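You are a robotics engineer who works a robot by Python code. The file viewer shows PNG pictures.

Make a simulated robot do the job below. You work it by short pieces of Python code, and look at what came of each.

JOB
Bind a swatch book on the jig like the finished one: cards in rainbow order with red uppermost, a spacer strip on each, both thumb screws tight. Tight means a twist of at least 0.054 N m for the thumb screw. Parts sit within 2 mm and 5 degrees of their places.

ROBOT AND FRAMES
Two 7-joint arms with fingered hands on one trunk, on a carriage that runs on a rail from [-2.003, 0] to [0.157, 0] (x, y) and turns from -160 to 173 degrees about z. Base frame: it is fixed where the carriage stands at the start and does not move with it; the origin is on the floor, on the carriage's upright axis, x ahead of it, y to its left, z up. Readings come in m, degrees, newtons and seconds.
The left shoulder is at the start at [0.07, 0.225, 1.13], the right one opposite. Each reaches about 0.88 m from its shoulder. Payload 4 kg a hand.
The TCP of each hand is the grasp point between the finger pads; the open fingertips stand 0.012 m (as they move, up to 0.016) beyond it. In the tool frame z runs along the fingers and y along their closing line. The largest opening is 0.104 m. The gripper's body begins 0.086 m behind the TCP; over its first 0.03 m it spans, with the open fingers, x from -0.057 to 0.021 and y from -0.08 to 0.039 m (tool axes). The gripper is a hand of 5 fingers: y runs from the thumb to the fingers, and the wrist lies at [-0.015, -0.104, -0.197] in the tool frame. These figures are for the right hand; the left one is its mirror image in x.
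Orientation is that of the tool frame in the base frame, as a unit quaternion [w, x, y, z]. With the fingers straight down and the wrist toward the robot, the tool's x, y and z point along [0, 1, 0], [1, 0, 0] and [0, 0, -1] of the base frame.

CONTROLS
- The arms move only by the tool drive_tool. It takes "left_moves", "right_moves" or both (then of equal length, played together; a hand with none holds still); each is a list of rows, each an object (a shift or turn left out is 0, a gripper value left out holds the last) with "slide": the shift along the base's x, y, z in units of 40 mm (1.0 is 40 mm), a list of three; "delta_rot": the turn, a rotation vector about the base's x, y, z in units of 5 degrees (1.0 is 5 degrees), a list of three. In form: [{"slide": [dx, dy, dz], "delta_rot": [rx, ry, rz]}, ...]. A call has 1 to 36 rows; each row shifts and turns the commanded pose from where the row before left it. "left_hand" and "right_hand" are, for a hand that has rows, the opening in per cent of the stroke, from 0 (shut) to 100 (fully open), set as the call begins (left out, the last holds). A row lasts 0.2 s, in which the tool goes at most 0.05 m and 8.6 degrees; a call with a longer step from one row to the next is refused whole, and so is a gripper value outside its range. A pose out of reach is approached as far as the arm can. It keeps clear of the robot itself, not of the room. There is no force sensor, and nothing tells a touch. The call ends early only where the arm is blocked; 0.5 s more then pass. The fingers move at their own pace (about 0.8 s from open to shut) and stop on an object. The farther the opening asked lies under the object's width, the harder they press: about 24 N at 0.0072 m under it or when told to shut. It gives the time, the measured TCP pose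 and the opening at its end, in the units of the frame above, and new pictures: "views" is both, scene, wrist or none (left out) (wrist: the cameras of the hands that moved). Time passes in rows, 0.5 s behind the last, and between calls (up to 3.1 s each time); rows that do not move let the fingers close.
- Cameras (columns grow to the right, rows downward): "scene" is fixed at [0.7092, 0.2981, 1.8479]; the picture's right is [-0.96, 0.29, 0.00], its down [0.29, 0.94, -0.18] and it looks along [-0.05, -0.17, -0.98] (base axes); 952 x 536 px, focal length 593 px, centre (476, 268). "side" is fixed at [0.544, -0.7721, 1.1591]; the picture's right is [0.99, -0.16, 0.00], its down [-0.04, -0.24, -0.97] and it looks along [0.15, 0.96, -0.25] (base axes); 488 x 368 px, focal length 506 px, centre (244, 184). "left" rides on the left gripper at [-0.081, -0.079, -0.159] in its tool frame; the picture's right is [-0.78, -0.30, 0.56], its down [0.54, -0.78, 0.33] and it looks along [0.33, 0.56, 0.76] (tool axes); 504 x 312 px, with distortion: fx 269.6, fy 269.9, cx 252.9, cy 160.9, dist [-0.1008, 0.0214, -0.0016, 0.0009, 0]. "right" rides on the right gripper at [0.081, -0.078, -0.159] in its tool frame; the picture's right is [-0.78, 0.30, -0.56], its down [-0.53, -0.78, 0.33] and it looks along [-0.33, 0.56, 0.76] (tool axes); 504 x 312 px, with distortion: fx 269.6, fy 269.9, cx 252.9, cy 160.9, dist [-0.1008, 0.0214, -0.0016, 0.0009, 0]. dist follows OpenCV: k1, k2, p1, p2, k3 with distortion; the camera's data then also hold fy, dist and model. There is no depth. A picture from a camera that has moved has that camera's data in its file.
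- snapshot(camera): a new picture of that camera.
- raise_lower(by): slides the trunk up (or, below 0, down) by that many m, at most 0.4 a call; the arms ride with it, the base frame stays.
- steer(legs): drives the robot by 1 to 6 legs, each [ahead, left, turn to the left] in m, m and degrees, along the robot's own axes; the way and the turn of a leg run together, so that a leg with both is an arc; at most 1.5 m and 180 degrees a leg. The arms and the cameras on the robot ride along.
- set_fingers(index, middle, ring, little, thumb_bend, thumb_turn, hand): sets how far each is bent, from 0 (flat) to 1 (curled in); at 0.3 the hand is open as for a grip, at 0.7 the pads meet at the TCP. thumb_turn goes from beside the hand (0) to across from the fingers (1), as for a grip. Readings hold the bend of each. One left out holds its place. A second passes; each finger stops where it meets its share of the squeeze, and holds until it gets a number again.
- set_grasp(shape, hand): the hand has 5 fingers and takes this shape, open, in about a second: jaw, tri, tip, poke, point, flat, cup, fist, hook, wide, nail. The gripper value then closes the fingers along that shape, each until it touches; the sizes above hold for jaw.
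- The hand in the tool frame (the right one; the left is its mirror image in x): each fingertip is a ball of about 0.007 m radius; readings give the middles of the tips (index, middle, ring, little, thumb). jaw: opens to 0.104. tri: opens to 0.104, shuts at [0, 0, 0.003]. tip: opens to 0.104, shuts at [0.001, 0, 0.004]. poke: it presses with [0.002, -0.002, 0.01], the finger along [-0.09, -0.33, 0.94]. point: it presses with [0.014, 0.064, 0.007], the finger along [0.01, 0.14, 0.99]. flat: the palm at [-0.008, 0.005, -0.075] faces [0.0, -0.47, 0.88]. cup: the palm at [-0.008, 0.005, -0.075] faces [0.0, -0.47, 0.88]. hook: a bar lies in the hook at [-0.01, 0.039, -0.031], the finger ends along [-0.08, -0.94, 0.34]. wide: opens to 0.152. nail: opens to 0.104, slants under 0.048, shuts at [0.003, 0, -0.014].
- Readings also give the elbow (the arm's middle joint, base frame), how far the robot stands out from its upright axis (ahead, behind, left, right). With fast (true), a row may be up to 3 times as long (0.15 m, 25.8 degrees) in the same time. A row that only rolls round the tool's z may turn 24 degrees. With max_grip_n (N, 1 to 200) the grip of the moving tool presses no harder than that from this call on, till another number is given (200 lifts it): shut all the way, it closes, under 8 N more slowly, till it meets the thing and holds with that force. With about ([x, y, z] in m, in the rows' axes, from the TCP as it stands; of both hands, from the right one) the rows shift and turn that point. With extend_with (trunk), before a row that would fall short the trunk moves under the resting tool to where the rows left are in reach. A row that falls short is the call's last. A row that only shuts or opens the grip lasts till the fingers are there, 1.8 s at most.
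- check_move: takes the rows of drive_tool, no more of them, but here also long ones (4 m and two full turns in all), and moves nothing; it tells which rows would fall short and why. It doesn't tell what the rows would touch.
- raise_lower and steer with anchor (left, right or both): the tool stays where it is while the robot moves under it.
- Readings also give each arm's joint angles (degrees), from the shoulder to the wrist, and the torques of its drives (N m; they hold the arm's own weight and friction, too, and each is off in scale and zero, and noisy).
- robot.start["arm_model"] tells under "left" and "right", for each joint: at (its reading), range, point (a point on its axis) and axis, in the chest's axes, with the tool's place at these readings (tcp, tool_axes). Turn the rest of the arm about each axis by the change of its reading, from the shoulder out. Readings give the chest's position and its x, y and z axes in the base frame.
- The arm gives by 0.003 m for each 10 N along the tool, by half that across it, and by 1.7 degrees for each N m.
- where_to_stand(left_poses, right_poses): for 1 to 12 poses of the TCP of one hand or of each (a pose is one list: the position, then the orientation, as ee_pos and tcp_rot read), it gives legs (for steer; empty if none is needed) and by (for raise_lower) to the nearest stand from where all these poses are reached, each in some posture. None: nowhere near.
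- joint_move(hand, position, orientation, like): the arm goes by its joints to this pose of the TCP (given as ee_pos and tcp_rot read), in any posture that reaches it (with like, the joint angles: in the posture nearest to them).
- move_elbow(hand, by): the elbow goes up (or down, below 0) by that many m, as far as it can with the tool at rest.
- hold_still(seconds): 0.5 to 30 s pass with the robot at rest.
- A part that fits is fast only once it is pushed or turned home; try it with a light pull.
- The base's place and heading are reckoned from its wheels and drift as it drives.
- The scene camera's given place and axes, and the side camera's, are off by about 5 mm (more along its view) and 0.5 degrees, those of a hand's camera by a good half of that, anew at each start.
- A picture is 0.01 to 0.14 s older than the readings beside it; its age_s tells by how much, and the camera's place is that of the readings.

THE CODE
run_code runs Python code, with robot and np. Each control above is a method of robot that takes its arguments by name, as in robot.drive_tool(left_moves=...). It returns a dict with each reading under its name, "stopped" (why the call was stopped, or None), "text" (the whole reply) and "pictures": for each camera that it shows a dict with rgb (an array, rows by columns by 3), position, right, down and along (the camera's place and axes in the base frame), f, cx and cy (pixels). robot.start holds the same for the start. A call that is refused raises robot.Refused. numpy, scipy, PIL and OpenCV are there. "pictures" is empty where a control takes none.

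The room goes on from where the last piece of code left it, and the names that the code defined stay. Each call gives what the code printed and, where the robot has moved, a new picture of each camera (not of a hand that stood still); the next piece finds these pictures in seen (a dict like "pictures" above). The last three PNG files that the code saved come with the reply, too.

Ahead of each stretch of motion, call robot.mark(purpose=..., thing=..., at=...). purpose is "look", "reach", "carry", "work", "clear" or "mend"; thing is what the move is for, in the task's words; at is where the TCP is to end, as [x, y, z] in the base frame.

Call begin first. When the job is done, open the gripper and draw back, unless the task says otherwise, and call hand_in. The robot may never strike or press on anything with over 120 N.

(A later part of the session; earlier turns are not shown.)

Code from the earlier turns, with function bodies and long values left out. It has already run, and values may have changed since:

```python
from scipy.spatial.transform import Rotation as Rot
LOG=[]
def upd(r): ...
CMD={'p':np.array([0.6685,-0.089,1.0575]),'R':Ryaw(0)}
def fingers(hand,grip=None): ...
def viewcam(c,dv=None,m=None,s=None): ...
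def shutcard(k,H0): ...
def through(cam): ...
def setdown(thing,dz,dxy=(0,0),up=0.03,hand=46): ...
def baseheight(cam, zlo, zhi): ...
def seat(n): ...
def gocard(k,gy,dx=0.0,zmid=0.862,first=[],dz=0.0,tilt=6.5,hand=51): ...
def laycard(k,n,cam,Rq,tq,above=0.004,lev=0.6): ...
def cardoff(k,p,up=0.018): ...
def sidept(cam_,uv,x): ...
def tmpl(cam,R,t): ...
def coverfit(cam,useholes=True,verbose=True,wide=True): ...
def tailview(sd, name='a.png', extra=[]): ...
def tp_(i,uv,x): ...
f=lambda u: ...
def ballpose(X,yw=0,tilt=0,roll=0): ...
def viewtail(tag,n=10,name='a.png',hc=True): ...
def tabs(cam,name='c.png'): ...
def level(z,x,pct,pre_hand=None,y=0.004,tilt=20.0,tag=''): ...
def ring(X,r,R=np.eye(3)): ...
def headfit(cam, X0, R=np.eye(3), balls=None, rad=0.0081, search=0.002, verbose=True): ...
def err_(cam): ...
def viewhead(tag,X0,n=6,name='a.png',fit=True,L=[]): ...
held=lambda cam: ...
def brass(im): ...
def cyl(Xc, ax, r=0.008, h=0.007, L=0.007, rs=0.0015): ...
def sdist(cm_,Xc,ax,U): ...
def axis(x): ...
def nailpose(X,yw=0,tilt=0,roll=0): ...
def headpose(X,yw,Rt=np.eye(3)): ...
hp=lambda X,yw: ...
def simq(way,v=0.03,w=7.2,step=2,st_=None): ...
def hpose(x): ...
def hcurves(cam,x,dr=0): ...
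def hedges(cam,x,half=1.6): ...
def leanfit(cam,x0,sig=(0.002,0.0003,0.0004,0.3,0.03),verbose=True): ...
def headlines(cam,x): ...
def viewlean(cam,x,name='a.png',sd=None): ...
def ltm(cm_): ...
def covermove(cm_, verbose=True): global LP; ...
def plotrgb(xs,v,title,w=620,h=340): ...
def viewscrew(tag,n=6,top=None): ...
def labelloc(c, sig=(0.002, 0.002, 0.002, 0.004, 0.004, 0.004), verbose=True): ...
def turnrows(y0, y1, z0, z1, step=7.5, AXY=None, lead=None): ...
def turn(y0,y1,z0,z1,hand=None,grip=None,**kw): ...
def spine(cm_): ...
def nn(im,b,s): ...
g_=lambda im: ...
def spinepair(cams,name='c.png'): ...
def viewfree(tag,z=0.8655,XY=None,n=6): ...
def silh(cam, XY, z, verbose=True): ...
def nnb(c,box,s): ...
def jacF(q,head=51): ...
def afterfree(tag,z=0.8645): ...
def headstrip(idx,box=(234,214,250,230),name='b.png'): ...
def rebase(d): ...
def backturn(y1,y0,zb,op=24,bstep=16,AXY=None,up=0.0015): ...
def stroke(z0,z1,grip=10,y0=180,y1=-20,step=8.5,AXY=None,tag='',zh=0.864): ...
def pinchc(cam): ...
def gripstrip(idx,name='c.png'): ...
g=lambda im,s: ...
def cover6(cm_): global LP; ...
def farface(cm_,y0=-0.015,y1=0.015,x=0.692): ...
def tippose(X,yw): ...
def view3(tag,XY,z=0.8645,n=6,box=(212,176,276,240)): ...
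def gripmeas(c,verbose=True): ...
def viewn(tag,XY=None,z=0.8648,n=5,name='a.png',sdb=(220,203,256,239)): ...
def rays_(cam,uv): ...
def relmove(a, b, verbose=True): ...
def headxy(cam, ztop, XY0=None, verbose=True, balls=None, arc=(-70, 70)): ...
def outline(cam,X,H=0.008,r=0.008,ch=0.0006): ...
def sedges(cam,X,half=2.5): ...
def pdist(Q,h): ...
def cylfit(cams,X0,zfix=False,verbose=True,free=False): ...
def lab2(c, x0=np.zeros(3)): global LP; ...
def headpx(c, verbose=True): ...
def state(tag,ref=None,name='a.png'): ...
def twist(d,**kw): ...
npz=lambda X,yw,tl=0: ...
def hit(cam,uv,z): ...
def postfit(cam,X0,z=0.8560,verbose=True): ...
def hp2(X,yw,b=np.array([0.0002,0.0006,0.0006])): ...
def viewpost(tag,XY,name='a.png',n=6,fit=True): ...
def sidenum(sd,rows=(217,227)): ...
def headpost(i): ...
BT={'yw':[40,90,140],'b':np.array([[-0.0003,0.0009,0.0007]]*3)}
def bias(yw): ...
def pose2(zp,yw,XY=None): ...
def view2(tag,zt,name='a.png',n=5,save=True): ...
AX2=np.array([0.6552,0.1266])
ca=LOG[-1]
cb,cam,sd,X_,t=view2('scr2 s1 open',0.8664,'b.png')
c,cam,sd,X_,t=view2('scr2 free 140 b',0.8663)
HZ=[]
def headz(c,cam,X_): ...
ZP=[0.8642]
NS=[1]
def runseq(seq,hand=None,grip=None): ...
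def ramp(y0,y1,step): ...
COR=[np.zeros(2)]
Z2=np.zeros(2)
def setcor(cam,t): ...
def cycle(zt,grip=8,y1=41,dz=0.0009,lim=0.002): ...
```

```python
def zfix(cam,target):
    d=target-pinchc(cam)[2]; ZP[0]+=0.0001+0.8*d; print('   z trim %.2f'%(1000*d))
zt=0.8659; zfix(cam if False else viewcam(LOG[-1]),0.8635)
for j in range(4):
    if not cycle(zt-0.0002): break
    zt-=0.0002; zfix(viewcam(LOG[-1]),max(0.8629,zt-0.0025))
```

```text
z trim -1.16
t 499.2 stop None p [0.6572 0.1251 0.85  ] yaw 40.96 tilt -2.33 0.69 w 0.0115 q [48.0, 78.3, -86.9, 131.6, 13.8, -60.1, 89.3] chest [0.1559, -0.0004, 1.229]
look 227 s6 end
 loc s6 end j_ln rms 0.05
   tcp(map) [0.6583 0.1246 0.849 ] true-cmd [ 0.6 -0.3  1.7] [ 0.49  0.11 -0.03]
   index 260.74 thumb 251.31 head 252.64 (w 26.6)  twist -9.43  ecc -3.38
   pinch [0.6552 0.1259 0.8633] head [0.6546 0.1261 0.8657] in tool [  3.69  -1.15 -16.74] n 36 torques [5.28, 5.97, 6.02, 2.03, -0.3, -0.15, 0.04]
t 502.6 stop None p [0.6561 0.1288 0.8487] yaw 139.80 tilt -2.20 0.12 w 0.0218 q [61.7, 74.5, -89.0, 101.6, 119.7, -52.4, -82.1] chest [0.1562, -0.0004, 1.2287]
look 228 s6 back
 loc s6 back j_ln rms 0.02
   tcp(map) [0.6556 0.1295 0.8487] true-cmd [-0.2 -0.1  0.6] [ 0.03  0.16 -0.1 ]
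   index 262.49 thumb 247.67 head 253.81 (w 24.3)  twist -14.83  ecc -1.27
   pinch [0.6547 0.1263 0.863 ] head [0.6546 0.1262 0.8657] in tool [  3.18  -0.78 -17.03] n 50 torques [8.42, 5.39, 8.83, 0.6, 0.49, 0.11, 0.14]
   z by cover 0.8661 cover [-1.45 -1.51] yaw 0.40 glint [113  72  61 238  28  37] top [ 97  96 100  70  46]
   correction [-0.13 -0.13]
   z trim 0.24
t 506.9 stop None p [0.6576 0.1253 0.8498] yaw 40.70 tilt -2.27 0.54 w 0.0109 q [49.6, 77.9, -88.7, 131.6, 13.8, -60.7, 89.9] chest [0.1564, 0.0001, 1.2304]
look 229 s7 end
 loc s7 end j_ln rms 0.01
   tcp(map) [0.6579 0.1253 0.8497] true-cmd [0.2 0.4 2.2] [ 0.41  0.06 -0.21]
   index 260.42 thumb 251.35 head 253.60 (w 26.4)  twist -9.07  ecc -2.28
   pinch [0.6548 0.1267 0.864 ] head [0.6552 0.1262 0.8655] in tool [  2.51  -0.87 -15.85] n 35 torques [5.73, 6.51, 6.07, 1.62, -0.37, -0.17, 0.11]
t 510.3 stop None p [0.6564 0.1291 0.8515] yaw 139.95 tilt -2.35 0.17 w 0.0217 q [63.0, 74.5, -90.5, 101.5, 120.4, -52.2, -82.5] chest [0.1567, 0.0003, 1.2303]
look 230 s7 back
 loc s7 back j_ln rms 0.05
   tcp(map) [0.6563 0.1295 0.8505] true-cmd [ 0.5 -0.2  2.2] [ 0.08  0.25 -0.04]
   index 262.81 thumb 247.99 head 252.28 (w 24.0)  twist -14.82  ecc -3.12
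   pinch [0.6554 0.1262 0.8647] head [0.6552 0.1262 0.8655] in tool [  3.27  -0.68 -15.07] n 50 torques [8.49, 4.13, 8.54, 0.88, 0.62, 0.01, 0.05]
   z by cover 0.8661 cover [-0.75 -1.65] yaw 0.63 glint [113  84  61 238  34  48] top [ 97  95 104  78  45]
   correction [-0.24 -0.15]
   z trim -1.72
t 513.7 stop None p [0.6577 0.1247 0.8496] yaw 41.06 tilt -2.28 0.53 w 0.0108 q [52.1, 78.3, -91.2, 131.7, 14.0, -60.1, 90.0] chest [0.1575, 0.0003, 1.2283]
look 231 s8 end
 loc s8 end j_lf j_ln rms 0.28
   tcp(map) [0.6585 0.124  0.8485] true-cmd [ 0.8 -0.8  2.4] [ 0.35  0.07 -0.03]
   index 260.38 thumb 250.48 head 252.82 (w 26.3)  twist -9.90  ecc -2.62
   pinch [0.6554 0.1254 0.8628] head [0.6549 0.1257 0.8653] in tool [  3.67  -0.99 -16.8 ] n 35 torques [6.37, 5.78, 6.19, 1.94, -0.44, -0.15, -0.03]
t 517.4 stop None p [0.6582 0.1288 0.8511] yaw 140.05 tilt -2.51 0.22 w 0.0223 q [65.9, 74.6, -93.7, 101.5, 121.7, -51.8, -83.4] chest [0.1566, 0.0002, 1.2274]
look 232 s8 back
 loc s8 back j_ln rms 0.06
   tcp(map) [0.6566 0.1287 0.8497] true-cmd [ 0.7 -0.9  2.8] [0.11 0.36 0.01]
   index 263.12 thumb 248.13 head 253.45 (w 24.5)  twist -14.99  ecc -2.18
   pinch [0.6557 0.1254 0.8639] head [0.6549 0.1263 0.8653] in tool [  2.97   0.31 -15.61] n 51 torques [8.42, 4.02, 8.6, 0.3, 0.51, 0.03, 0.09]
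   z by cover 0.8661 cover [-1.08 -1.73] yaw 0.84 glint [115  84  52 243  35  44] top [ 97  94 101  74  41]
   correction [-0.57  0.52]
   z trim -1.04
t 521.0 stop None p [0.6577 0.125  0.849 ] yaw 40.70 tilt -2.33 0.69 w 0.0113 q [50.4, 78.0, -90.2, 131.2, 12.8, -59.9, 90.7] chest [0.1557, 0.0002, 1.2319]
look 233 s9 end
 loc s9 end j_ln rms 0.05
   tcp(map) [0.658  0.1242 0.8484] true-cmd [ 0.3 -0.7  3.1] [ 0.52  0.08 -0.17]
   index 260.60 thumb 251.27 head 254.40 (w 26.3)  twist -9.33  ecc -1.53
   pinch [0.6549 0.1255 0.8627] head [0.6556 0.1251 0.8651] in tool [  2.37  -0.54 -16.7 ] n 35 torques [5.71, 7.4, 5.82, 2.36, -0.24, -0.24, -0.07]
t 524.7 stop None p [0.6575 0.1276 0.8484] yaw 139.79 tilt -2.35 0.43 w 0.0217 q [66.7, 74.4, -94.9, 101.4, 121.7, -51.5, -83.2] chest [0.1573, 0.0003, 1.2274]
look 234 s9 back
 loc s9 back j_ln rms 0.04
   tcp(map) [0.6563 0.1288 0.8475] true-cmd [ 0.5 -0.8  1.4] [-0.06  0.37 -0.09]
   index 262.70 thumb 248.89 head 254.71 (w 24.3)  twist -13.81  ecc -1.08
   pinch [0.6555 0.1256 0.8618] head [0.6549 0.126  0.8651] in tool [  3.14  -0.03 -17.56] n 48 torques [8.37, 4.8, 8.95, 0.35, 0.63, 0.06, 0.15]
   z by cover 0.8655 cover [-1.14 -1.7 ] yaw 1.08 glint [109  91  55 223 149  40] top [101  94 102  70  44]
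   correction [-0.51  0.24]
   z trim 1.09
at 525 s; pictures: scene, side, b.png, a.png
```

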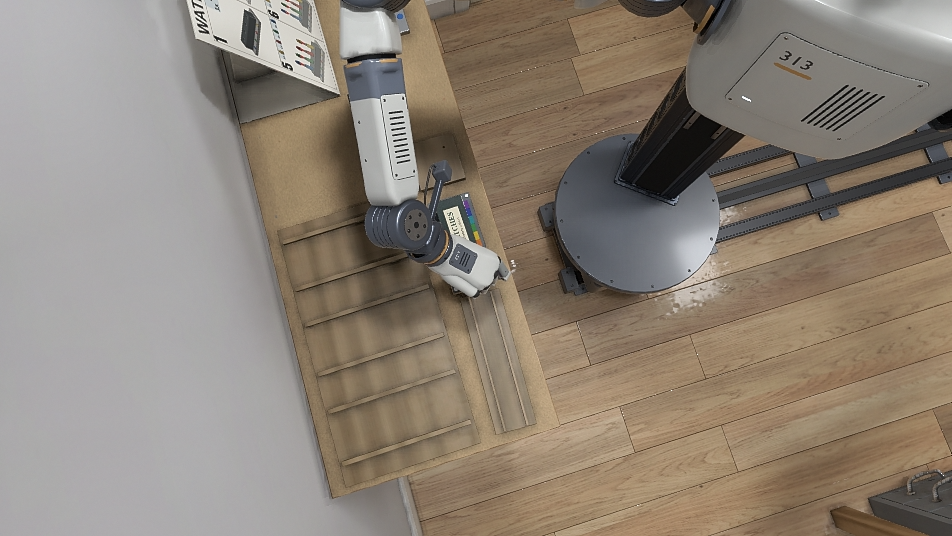

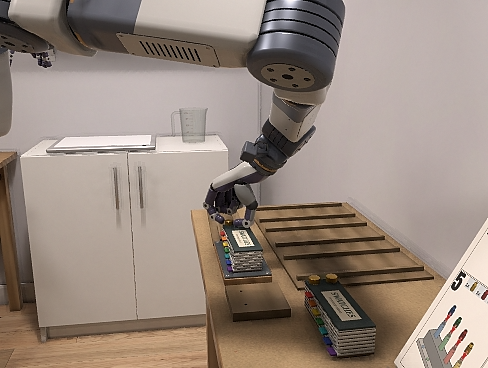

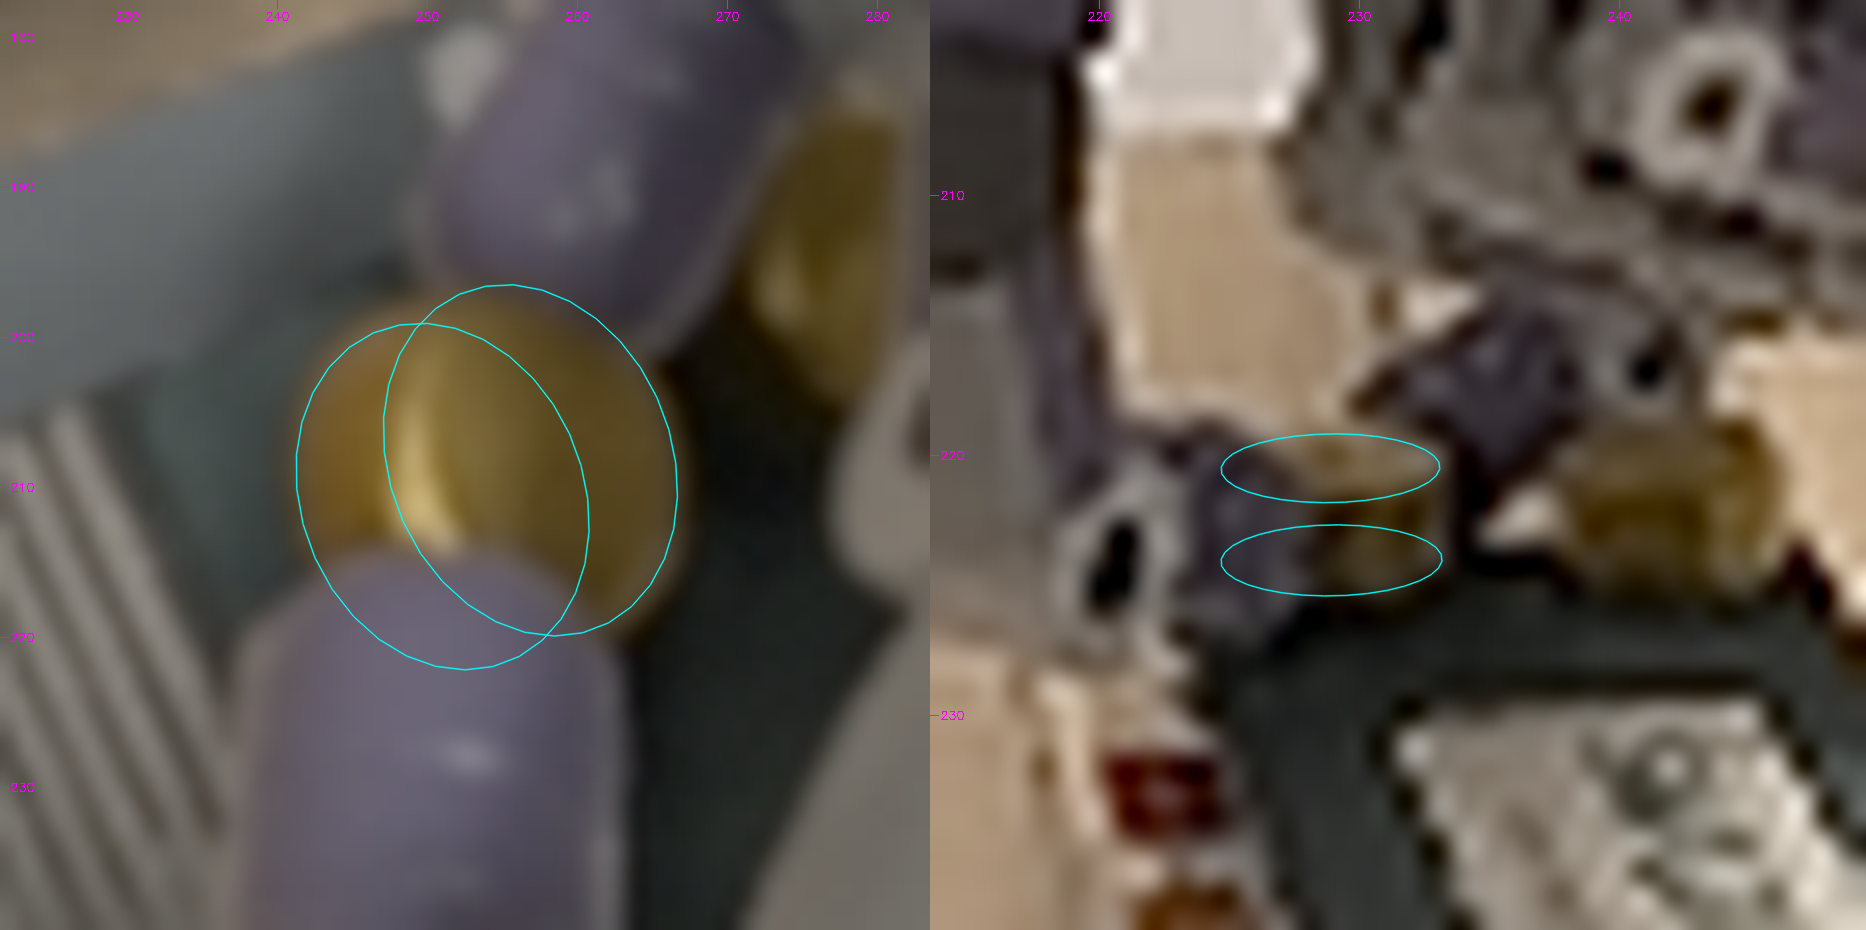

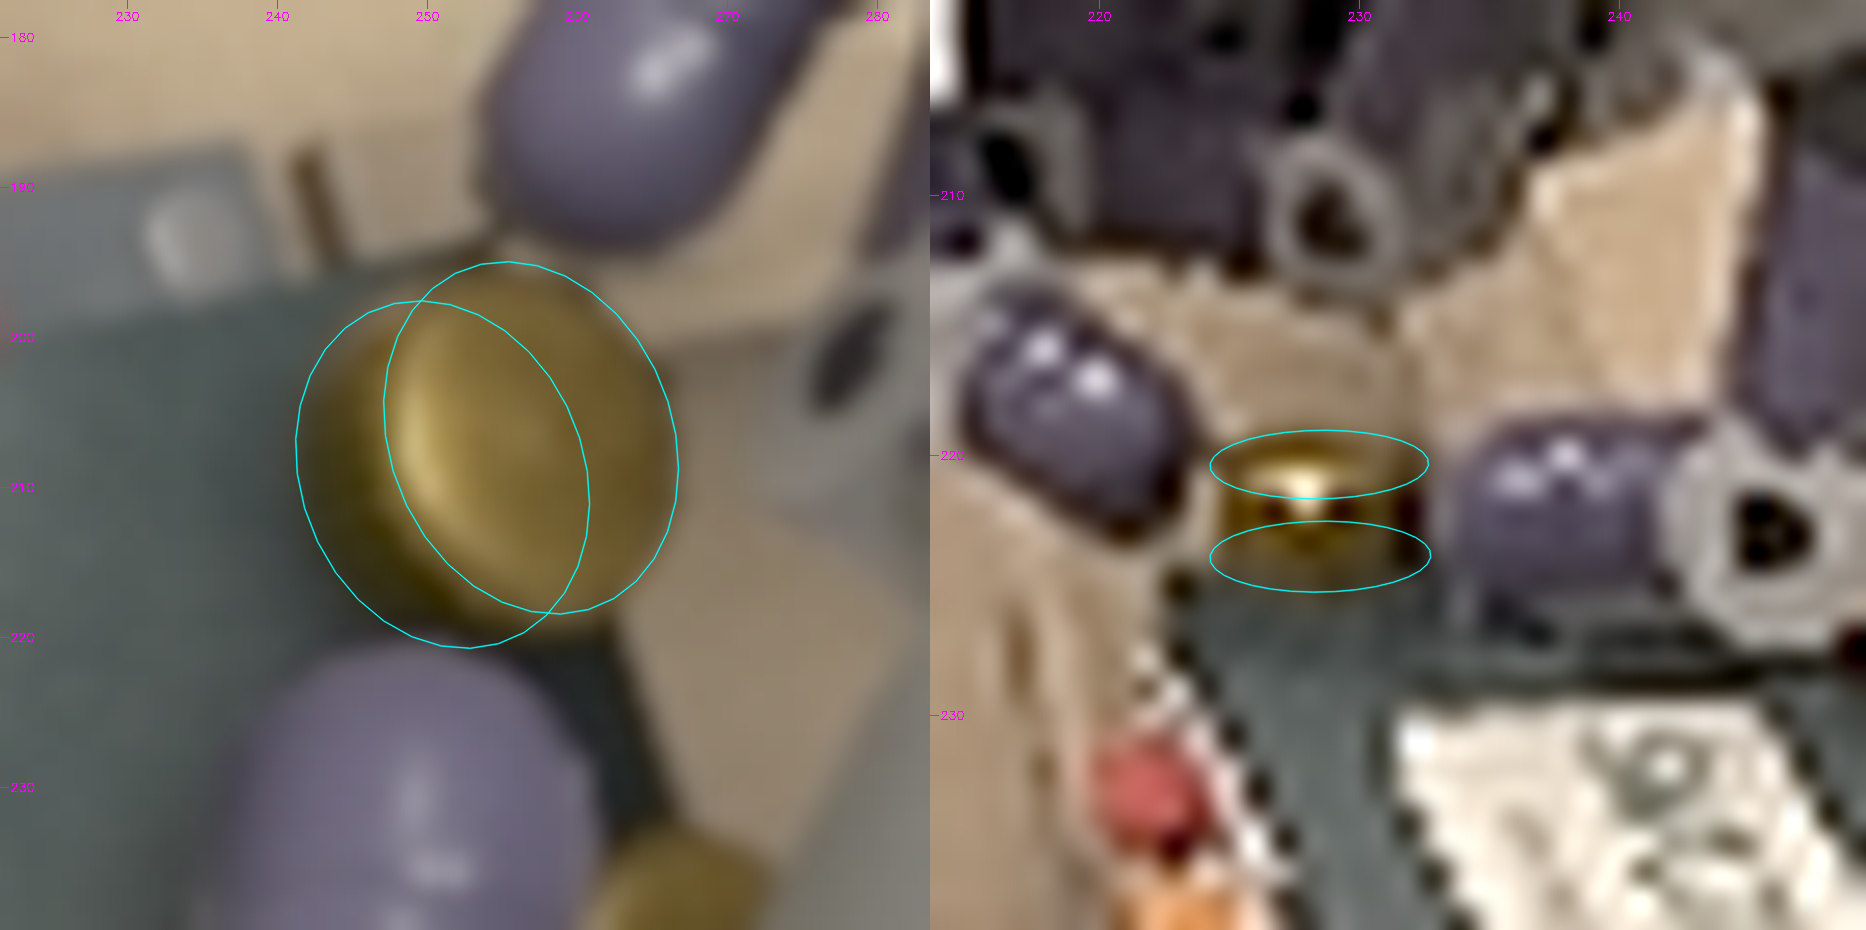

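```python
AX2=AX2+[0,0.0008]; COR[0]=COR[0]-[0,0.0004]
def cycle2(zt,parts=(90,41),grip=8,dz=0.0009):
    zp=ZP[0]; NS[0]+=1; co=COR[0]; y0=140; e0=None
    for n,y1 in enumerate(parts):
        u,ys=ramp(y0,y1,8.5); seq=[(y,zp-dz*(0.6+0.4*(140-y)/99),co*max(0,1-(140-y)/45)) for y in ys]
        r=runseq(([(140,zp,co),(140,zp,co),(140,zp-0.3*dz,co)] if n==0 else [])+seq,hand=0 if n==0 else None,grip=grip if n==0 else None); y0=y1
        c,cam,sd,X_,t=view2('s%d at %d'%(NS[0],y1),zt,'b.png'); w=r['right_width']; th=gripmeas(c,False)[1]
        if abs(t[0]-0.0031)>0.0016 or w<0.0100 or th>252.6: print('STOP in stroke at',y1); return False
    u,ys=ramp(y1,140,14)
    r=runseq([(y1,zp,Z2),(y1,zp+0.0006,Z2)]+[(y,zp+0.0006-0.0007*a,Z2) for a,y in zip(u,ys)],hand=21)
    c,cam,sd,X_,t=view2('s%d back'%NS[0],zt); headz(c,cam,X_); ZP[0]-=0.0001; setcor(cam,t)
    d=0.8628-pinchc(cam)[2]; ZP[0]+=0.5*d-0.0002; print('   z trim %.2f'%(1000*d))
    return np.linalg.norm(COR[0])<0.002
ZP[0]-=0.0005; zt=0.8652
for j in range(2):
    if not cycle2(zt-0.0002): break
    zt-=0.0002
```

```text
t 527.7 stop None p [0.6568 0.1265 0.8482] yaw 90.00 tilt -2.18 0.11 w 0.0119 q [63.2, 84.2, -98.4, 119.8, 64.9, -22.5, 5.1] chest [0.1574, 0.0004, 1.2274]
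look 235 s10 at 90
 loc s10 at 90 j_ln rms 0.01
   tcp(map) [0.6573 0.1279 0.8477] true-cmd [ 0.1 -0.6  1.9] [ 0.16  0.11 -0.01]
   index 261.10 thumb 251.78 head 254.65 (w 26.9)  twist -9.33  ecc -1.78
   pinch [0.6543 0.1265 0.862 ] head [0.6544 0.1267 0.865 ] in tool [  2.95  -0.58 -17.29] n 36 torques [5.53, 4.53, 8.07, 1.73, -0.11, 0.55, 0.12]
t 529.6 stop None p [0.6591 0.1233 0.8487] yaw 40.80 tilt -2.18 0.75 w 0.0118 q [50.6, 77.8, -90.5, 131.0, 13.0, -59.8, 90.5] chest [0.1564, -0.0003, 1.2326]
look 236 s10 at 41
 loc s10 at 41 j_ln rms 0.03
   tcp(map) [0.6585 0.1247 0.8481] true-cmd [ 0.8 -1.   2.4] [ 0.42  0.15 -0.1 ]
   index 260.88 thumb 252.43 head 253.72 (w 26.5)  twist -8.46  ecc -2.94
   pinch [0.6554 0.126  0.8624] head [0.6557 0.1264 0.865 ] in tool [  3.32  -0.34 -16.9 ] n 36 torques [6.57, 5.62, 7.93, 2.19, -0.94, -0.12, 0.1]
t 533.2 stop None p [0.6561 0.1288 0.8492] yaw 139.69 tilt -2.35 0.17 w 0.0221 q [66.4, 74.4, -94.7, 101.3, 121.6, -51.3, -83.2] chest [0.1561, -0.0016, 1.2294]
look 237 s10 back
 loc s10 back j_ln rms 0.04
   tcp(map) [0.6562 0.1288 0.8486] true-cmd [ 0.4 -1.6  2.1] [ 0.03  0.27 -0.15]
   index 262.44 thumb 248.94 head 253.93 (w 24.5)  twist -13.50  ecc -1.76
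   pinch [0.6553 0.1256 0.8628] head [0.6548 0.1262 0.865 ] in tool [  2.95   0.03 -16.44] n 50 torques [8.75, 3.48, 8.76, 1.15, 0.57, 0.08, 0.05]
   z by cover 0.8652 cover [-0.96 -1.39] yaw 0.90 glint [109  96  57 242  32  41] top [ 97  95 100  82  46]
   correction [-0.41  0.42]
   z trim -0.03
t 536.3 stop None p [0.6569 0.1271 0.8496] yaw 89.99 tilt -2.18 0.57 w 0.0113 q [62.9, 84.0, -98.4, 119.4, 65.7, -22.2, 4.5] chest [0.1562, -0.0014, 1.2294]
look 238 s11 at 90
 loc s11 at 90 j_ln rms 0.03
   tcp(map) [0.6573 0.1279 0.8484] true-cmd [ 0.1 -0.6  2.9] [ 0.16  0.39 -0.03]
   index 260.74 thumb 251.63 head 254.41 (w 26.3)  twist -9.11  ecc -1.77
   pinch [0.6543 0.1264 0.8627] head [0.655  0.1263 0.8648] in tool [  2.41  -0.96 -16.42] n 37 torques [5.31, 4.89, 8.16, 1.16, -0.12, 0.52, 0.06]
t 538.4 stop None p [0.6583 0.1245 0.8509] yaw 40.91 tilt -2.23 0.64 w 0.0112 q [54.0, 78.0, -93.7, 131.5, 13.5, -60.0, 90.9] chest [0.1562, -0.0012, 1.2298]
look 239 s11 at 41
 loc s11 at 41 j_ln rms 0.02
   tcp(map) [0.6584 0.1246 0.8486] true-cmd [ 0.7 -1.1  3.2] [ 0.4   0.14 -0.09]
   index 260.09 thumb 251.41 head 253.72 (w 26.0)  twist -8.68  ecc -2.03
   pinch [0.6553 0.1259 0.8629] head [0.6557 0.1256 0.8648] in tool [  2.62  -0.72 -16.24] n 36 torques [6.52, 5.78, 7.63, 2.38, -0.8, -0.21, 0.07]
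t 541.7 stop None p [0.6549 0.1296 0.849 ] yaw 140.20 tilt -2.20 0.11 w 0.0231 q [67.5, 74.3, -96.2, 101.3, 122.1, -51.0, -83.9] chest [0.1562, -0.0013, 1.2299]
look 240 s11 back
 loc s11 back j_ln rms 0.06
   tcp(map) [0.6558 0.1297 0.8482] true-cmd [ 0.  -0.8  2.1] [0.07 0.18 0.12]
   index 263.23 thumb 248.00 head 252.95 (w 24.4)  twist -15.24  ecc -2.66
   pinch [0.655  0.1264 0.8625] head [0.6548 0.1261 0.8648] in tool [  3.5   -0.86 -16.6 ] n 50 torques [8.26, 3.84, 8.27, 0.52, 0.58, 0.0, 0.17]
   z by cover 0.8646 cover [-1.22 -1.26] yaw 0.98 glint [111 101  56 212 189  57] top [ 97  94 100  82  48]
   correction [-0.29 -0.41]
   z trim 0.30
at 542 s; pictures: scene, side, b.png, a.png
```

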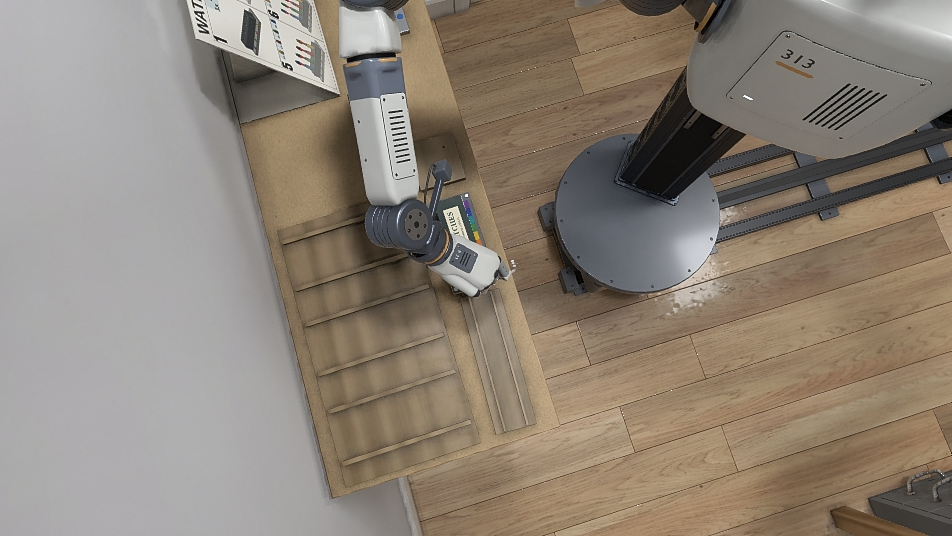

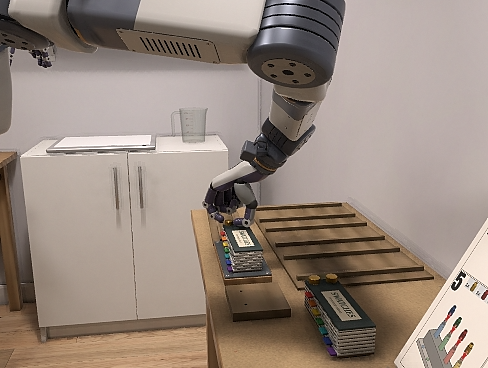

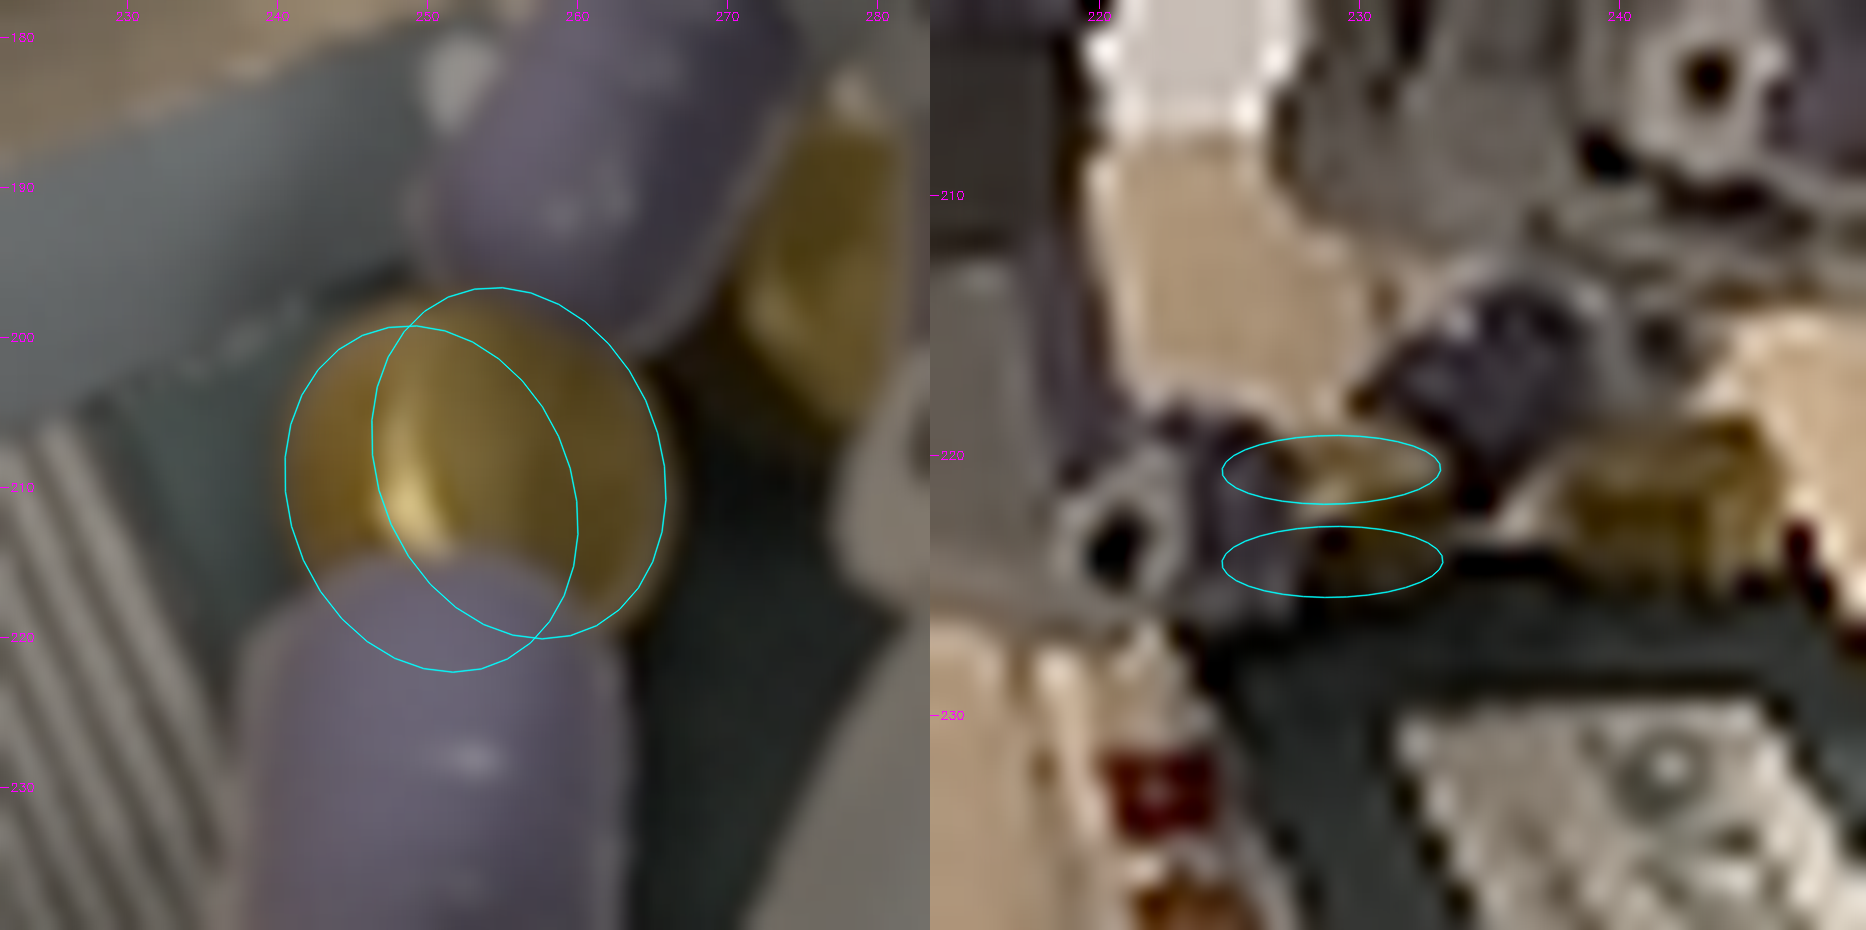

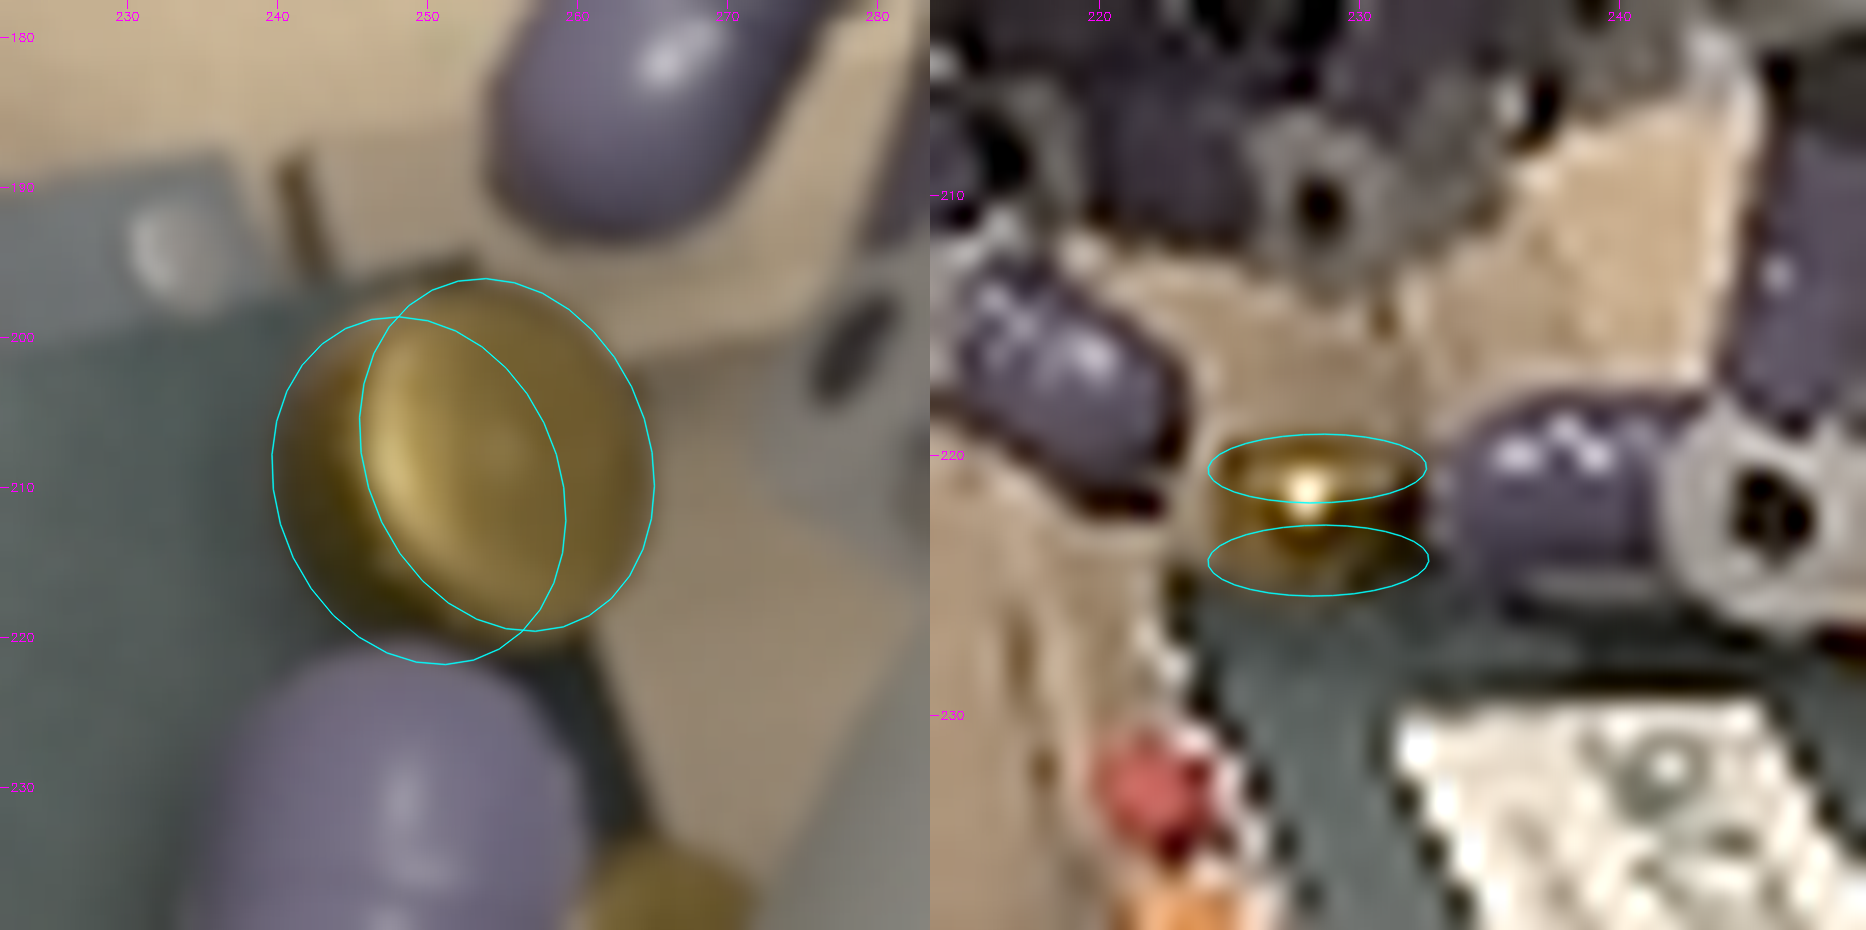

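```python
AX2=AX2+[0,0.0005]; COR[0]=COR[0]-[0,0.0005]
for j in range(2):
    if not cycle2(zt-0.0002,parts=(107,74,41)): break
    zt-=0.0002
```

```text
t 544.4 stop None p [0.6569 0.1278 0.8499] yaw 106.90 tilt -2.27 0.47 w 0.0114 q [66.2, 81.9, -99.3, 113.2, 101.3, -27.2, -41.5] chest [0.1561, -0.0015, 1.2298]
look 241 s12 at 107
 loc s12 at 107 j_ln rms 0.04
   tcp(map) [0.6574 0.129  0.8488] true-cmd [ 0.6 -0.7  3.3] [ 0.06  0.32 -0.06]
   index 260.58 thumb 250.16 head 252.99 (w 24.7)  twist -10.42  ecc -2.39
   pinch [0.6549 0.1267 0.8631] head [0.6551 0.1266 0.8646] in tool [  2.95  -1.02 -15.86] n 36 torques [6.67, 3.85, 7.07, 1.43, 0.1, 0.5, 0.06]
t 545.9 stop None p [0.6589 0.1264 0.8511] yaw 74.12 tilt -2.60 0.48 w 0.0114 q [58.1, 84.2, -95.7, 124.5, 32.3, -28.5, 47.7] chest [0.156, -0.0014, 1.2299]
look 242 s12 at 74
 loc s12 at 74  rms 0.00
   tcp(map) [0.6588 0.1271 0.849 ] true-cmd [ 1.1 -1.   3.7] [0.46 0.22 0.1 ]
   index 260.44 thumb 250.87 head 253.76 (w 26.9)  twist -9.58  ecc -1.90
   pinch [0.6554 0.1265 0.8633] head [0.656  0.1266 0.8646] in tool [  2.59  -0.61 -15.58] n 36 torques [5.01, 6.07, 6.77, 1.3, -0.26, 0.12, 0.05]
t 547.5 stop None p [0.6571 0.1242 0.8487] yaw 40.81 tilt -2.43 0.48 w 0.0114 q [57.0, 78.0, -96.8, 131.8, 13.2, -60.3, 91.8] chest [0.155, 0.0007, 1.2286]
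look 243 s12 at 41
 loc s12 at 41 j_ln rms 0.04
   tcp(map) [0.6581 0.125  0.8484] true-cmd [ 0.4 -1.2  3.2] [ 0.42 -0.03 -0.14]
   index 260.29 thumb 251.35 head 252.59 (w 25.5)  twist -8.94  ecc -3.23
   pinch [0.655  0.1263 0.8627] head [0.6548 0.1261 0.8646] in tool [  3.16  -1.11 -16.25] n 37 torques [5.23, 4.96, 5.28, 2.4, -0.42, -0.2, 0.04]
t 551.0 stop None p [0.6576 0.1283 0.8507] yaw 140.20 tilt -2.25 0.21 w 0.0219 q [72.2, 74.1, -101.4, 101.3, 123.6, -50.2, -84.5] chest [0.1578, 0.0, 1.2296]
look 244 s12 back
 loc s12 back j_ln rms 0.05
   tcp(map) [0.6568 0.1298 0.8492] true-cmd [ 1.  -1.2  3.1] [0.05 0.23 0.13]
   index 262.69 thumb 247.83 head 251.69 (w 24.1)  twist -14.86  ecc -3.57
   pinch [0.656  0.1265 0.8634] head [0.6538 0.131  0.8646] in tool [  1.09   3.72 -15.32] n 47 torques [7.5, 2.64, 8.31, 0.91, 0.57, 0.0, 0.12]
   z by cover 0.8715 cover [-1.02 -1.38] yaw 1.01 glint [110  99  59 223 239  33] top [ 99  96 102  89  48]
   correction [-1.2  3.5]
   z trim -0.61
at 551 s; pictures: scene, side, b.png, a.png
```

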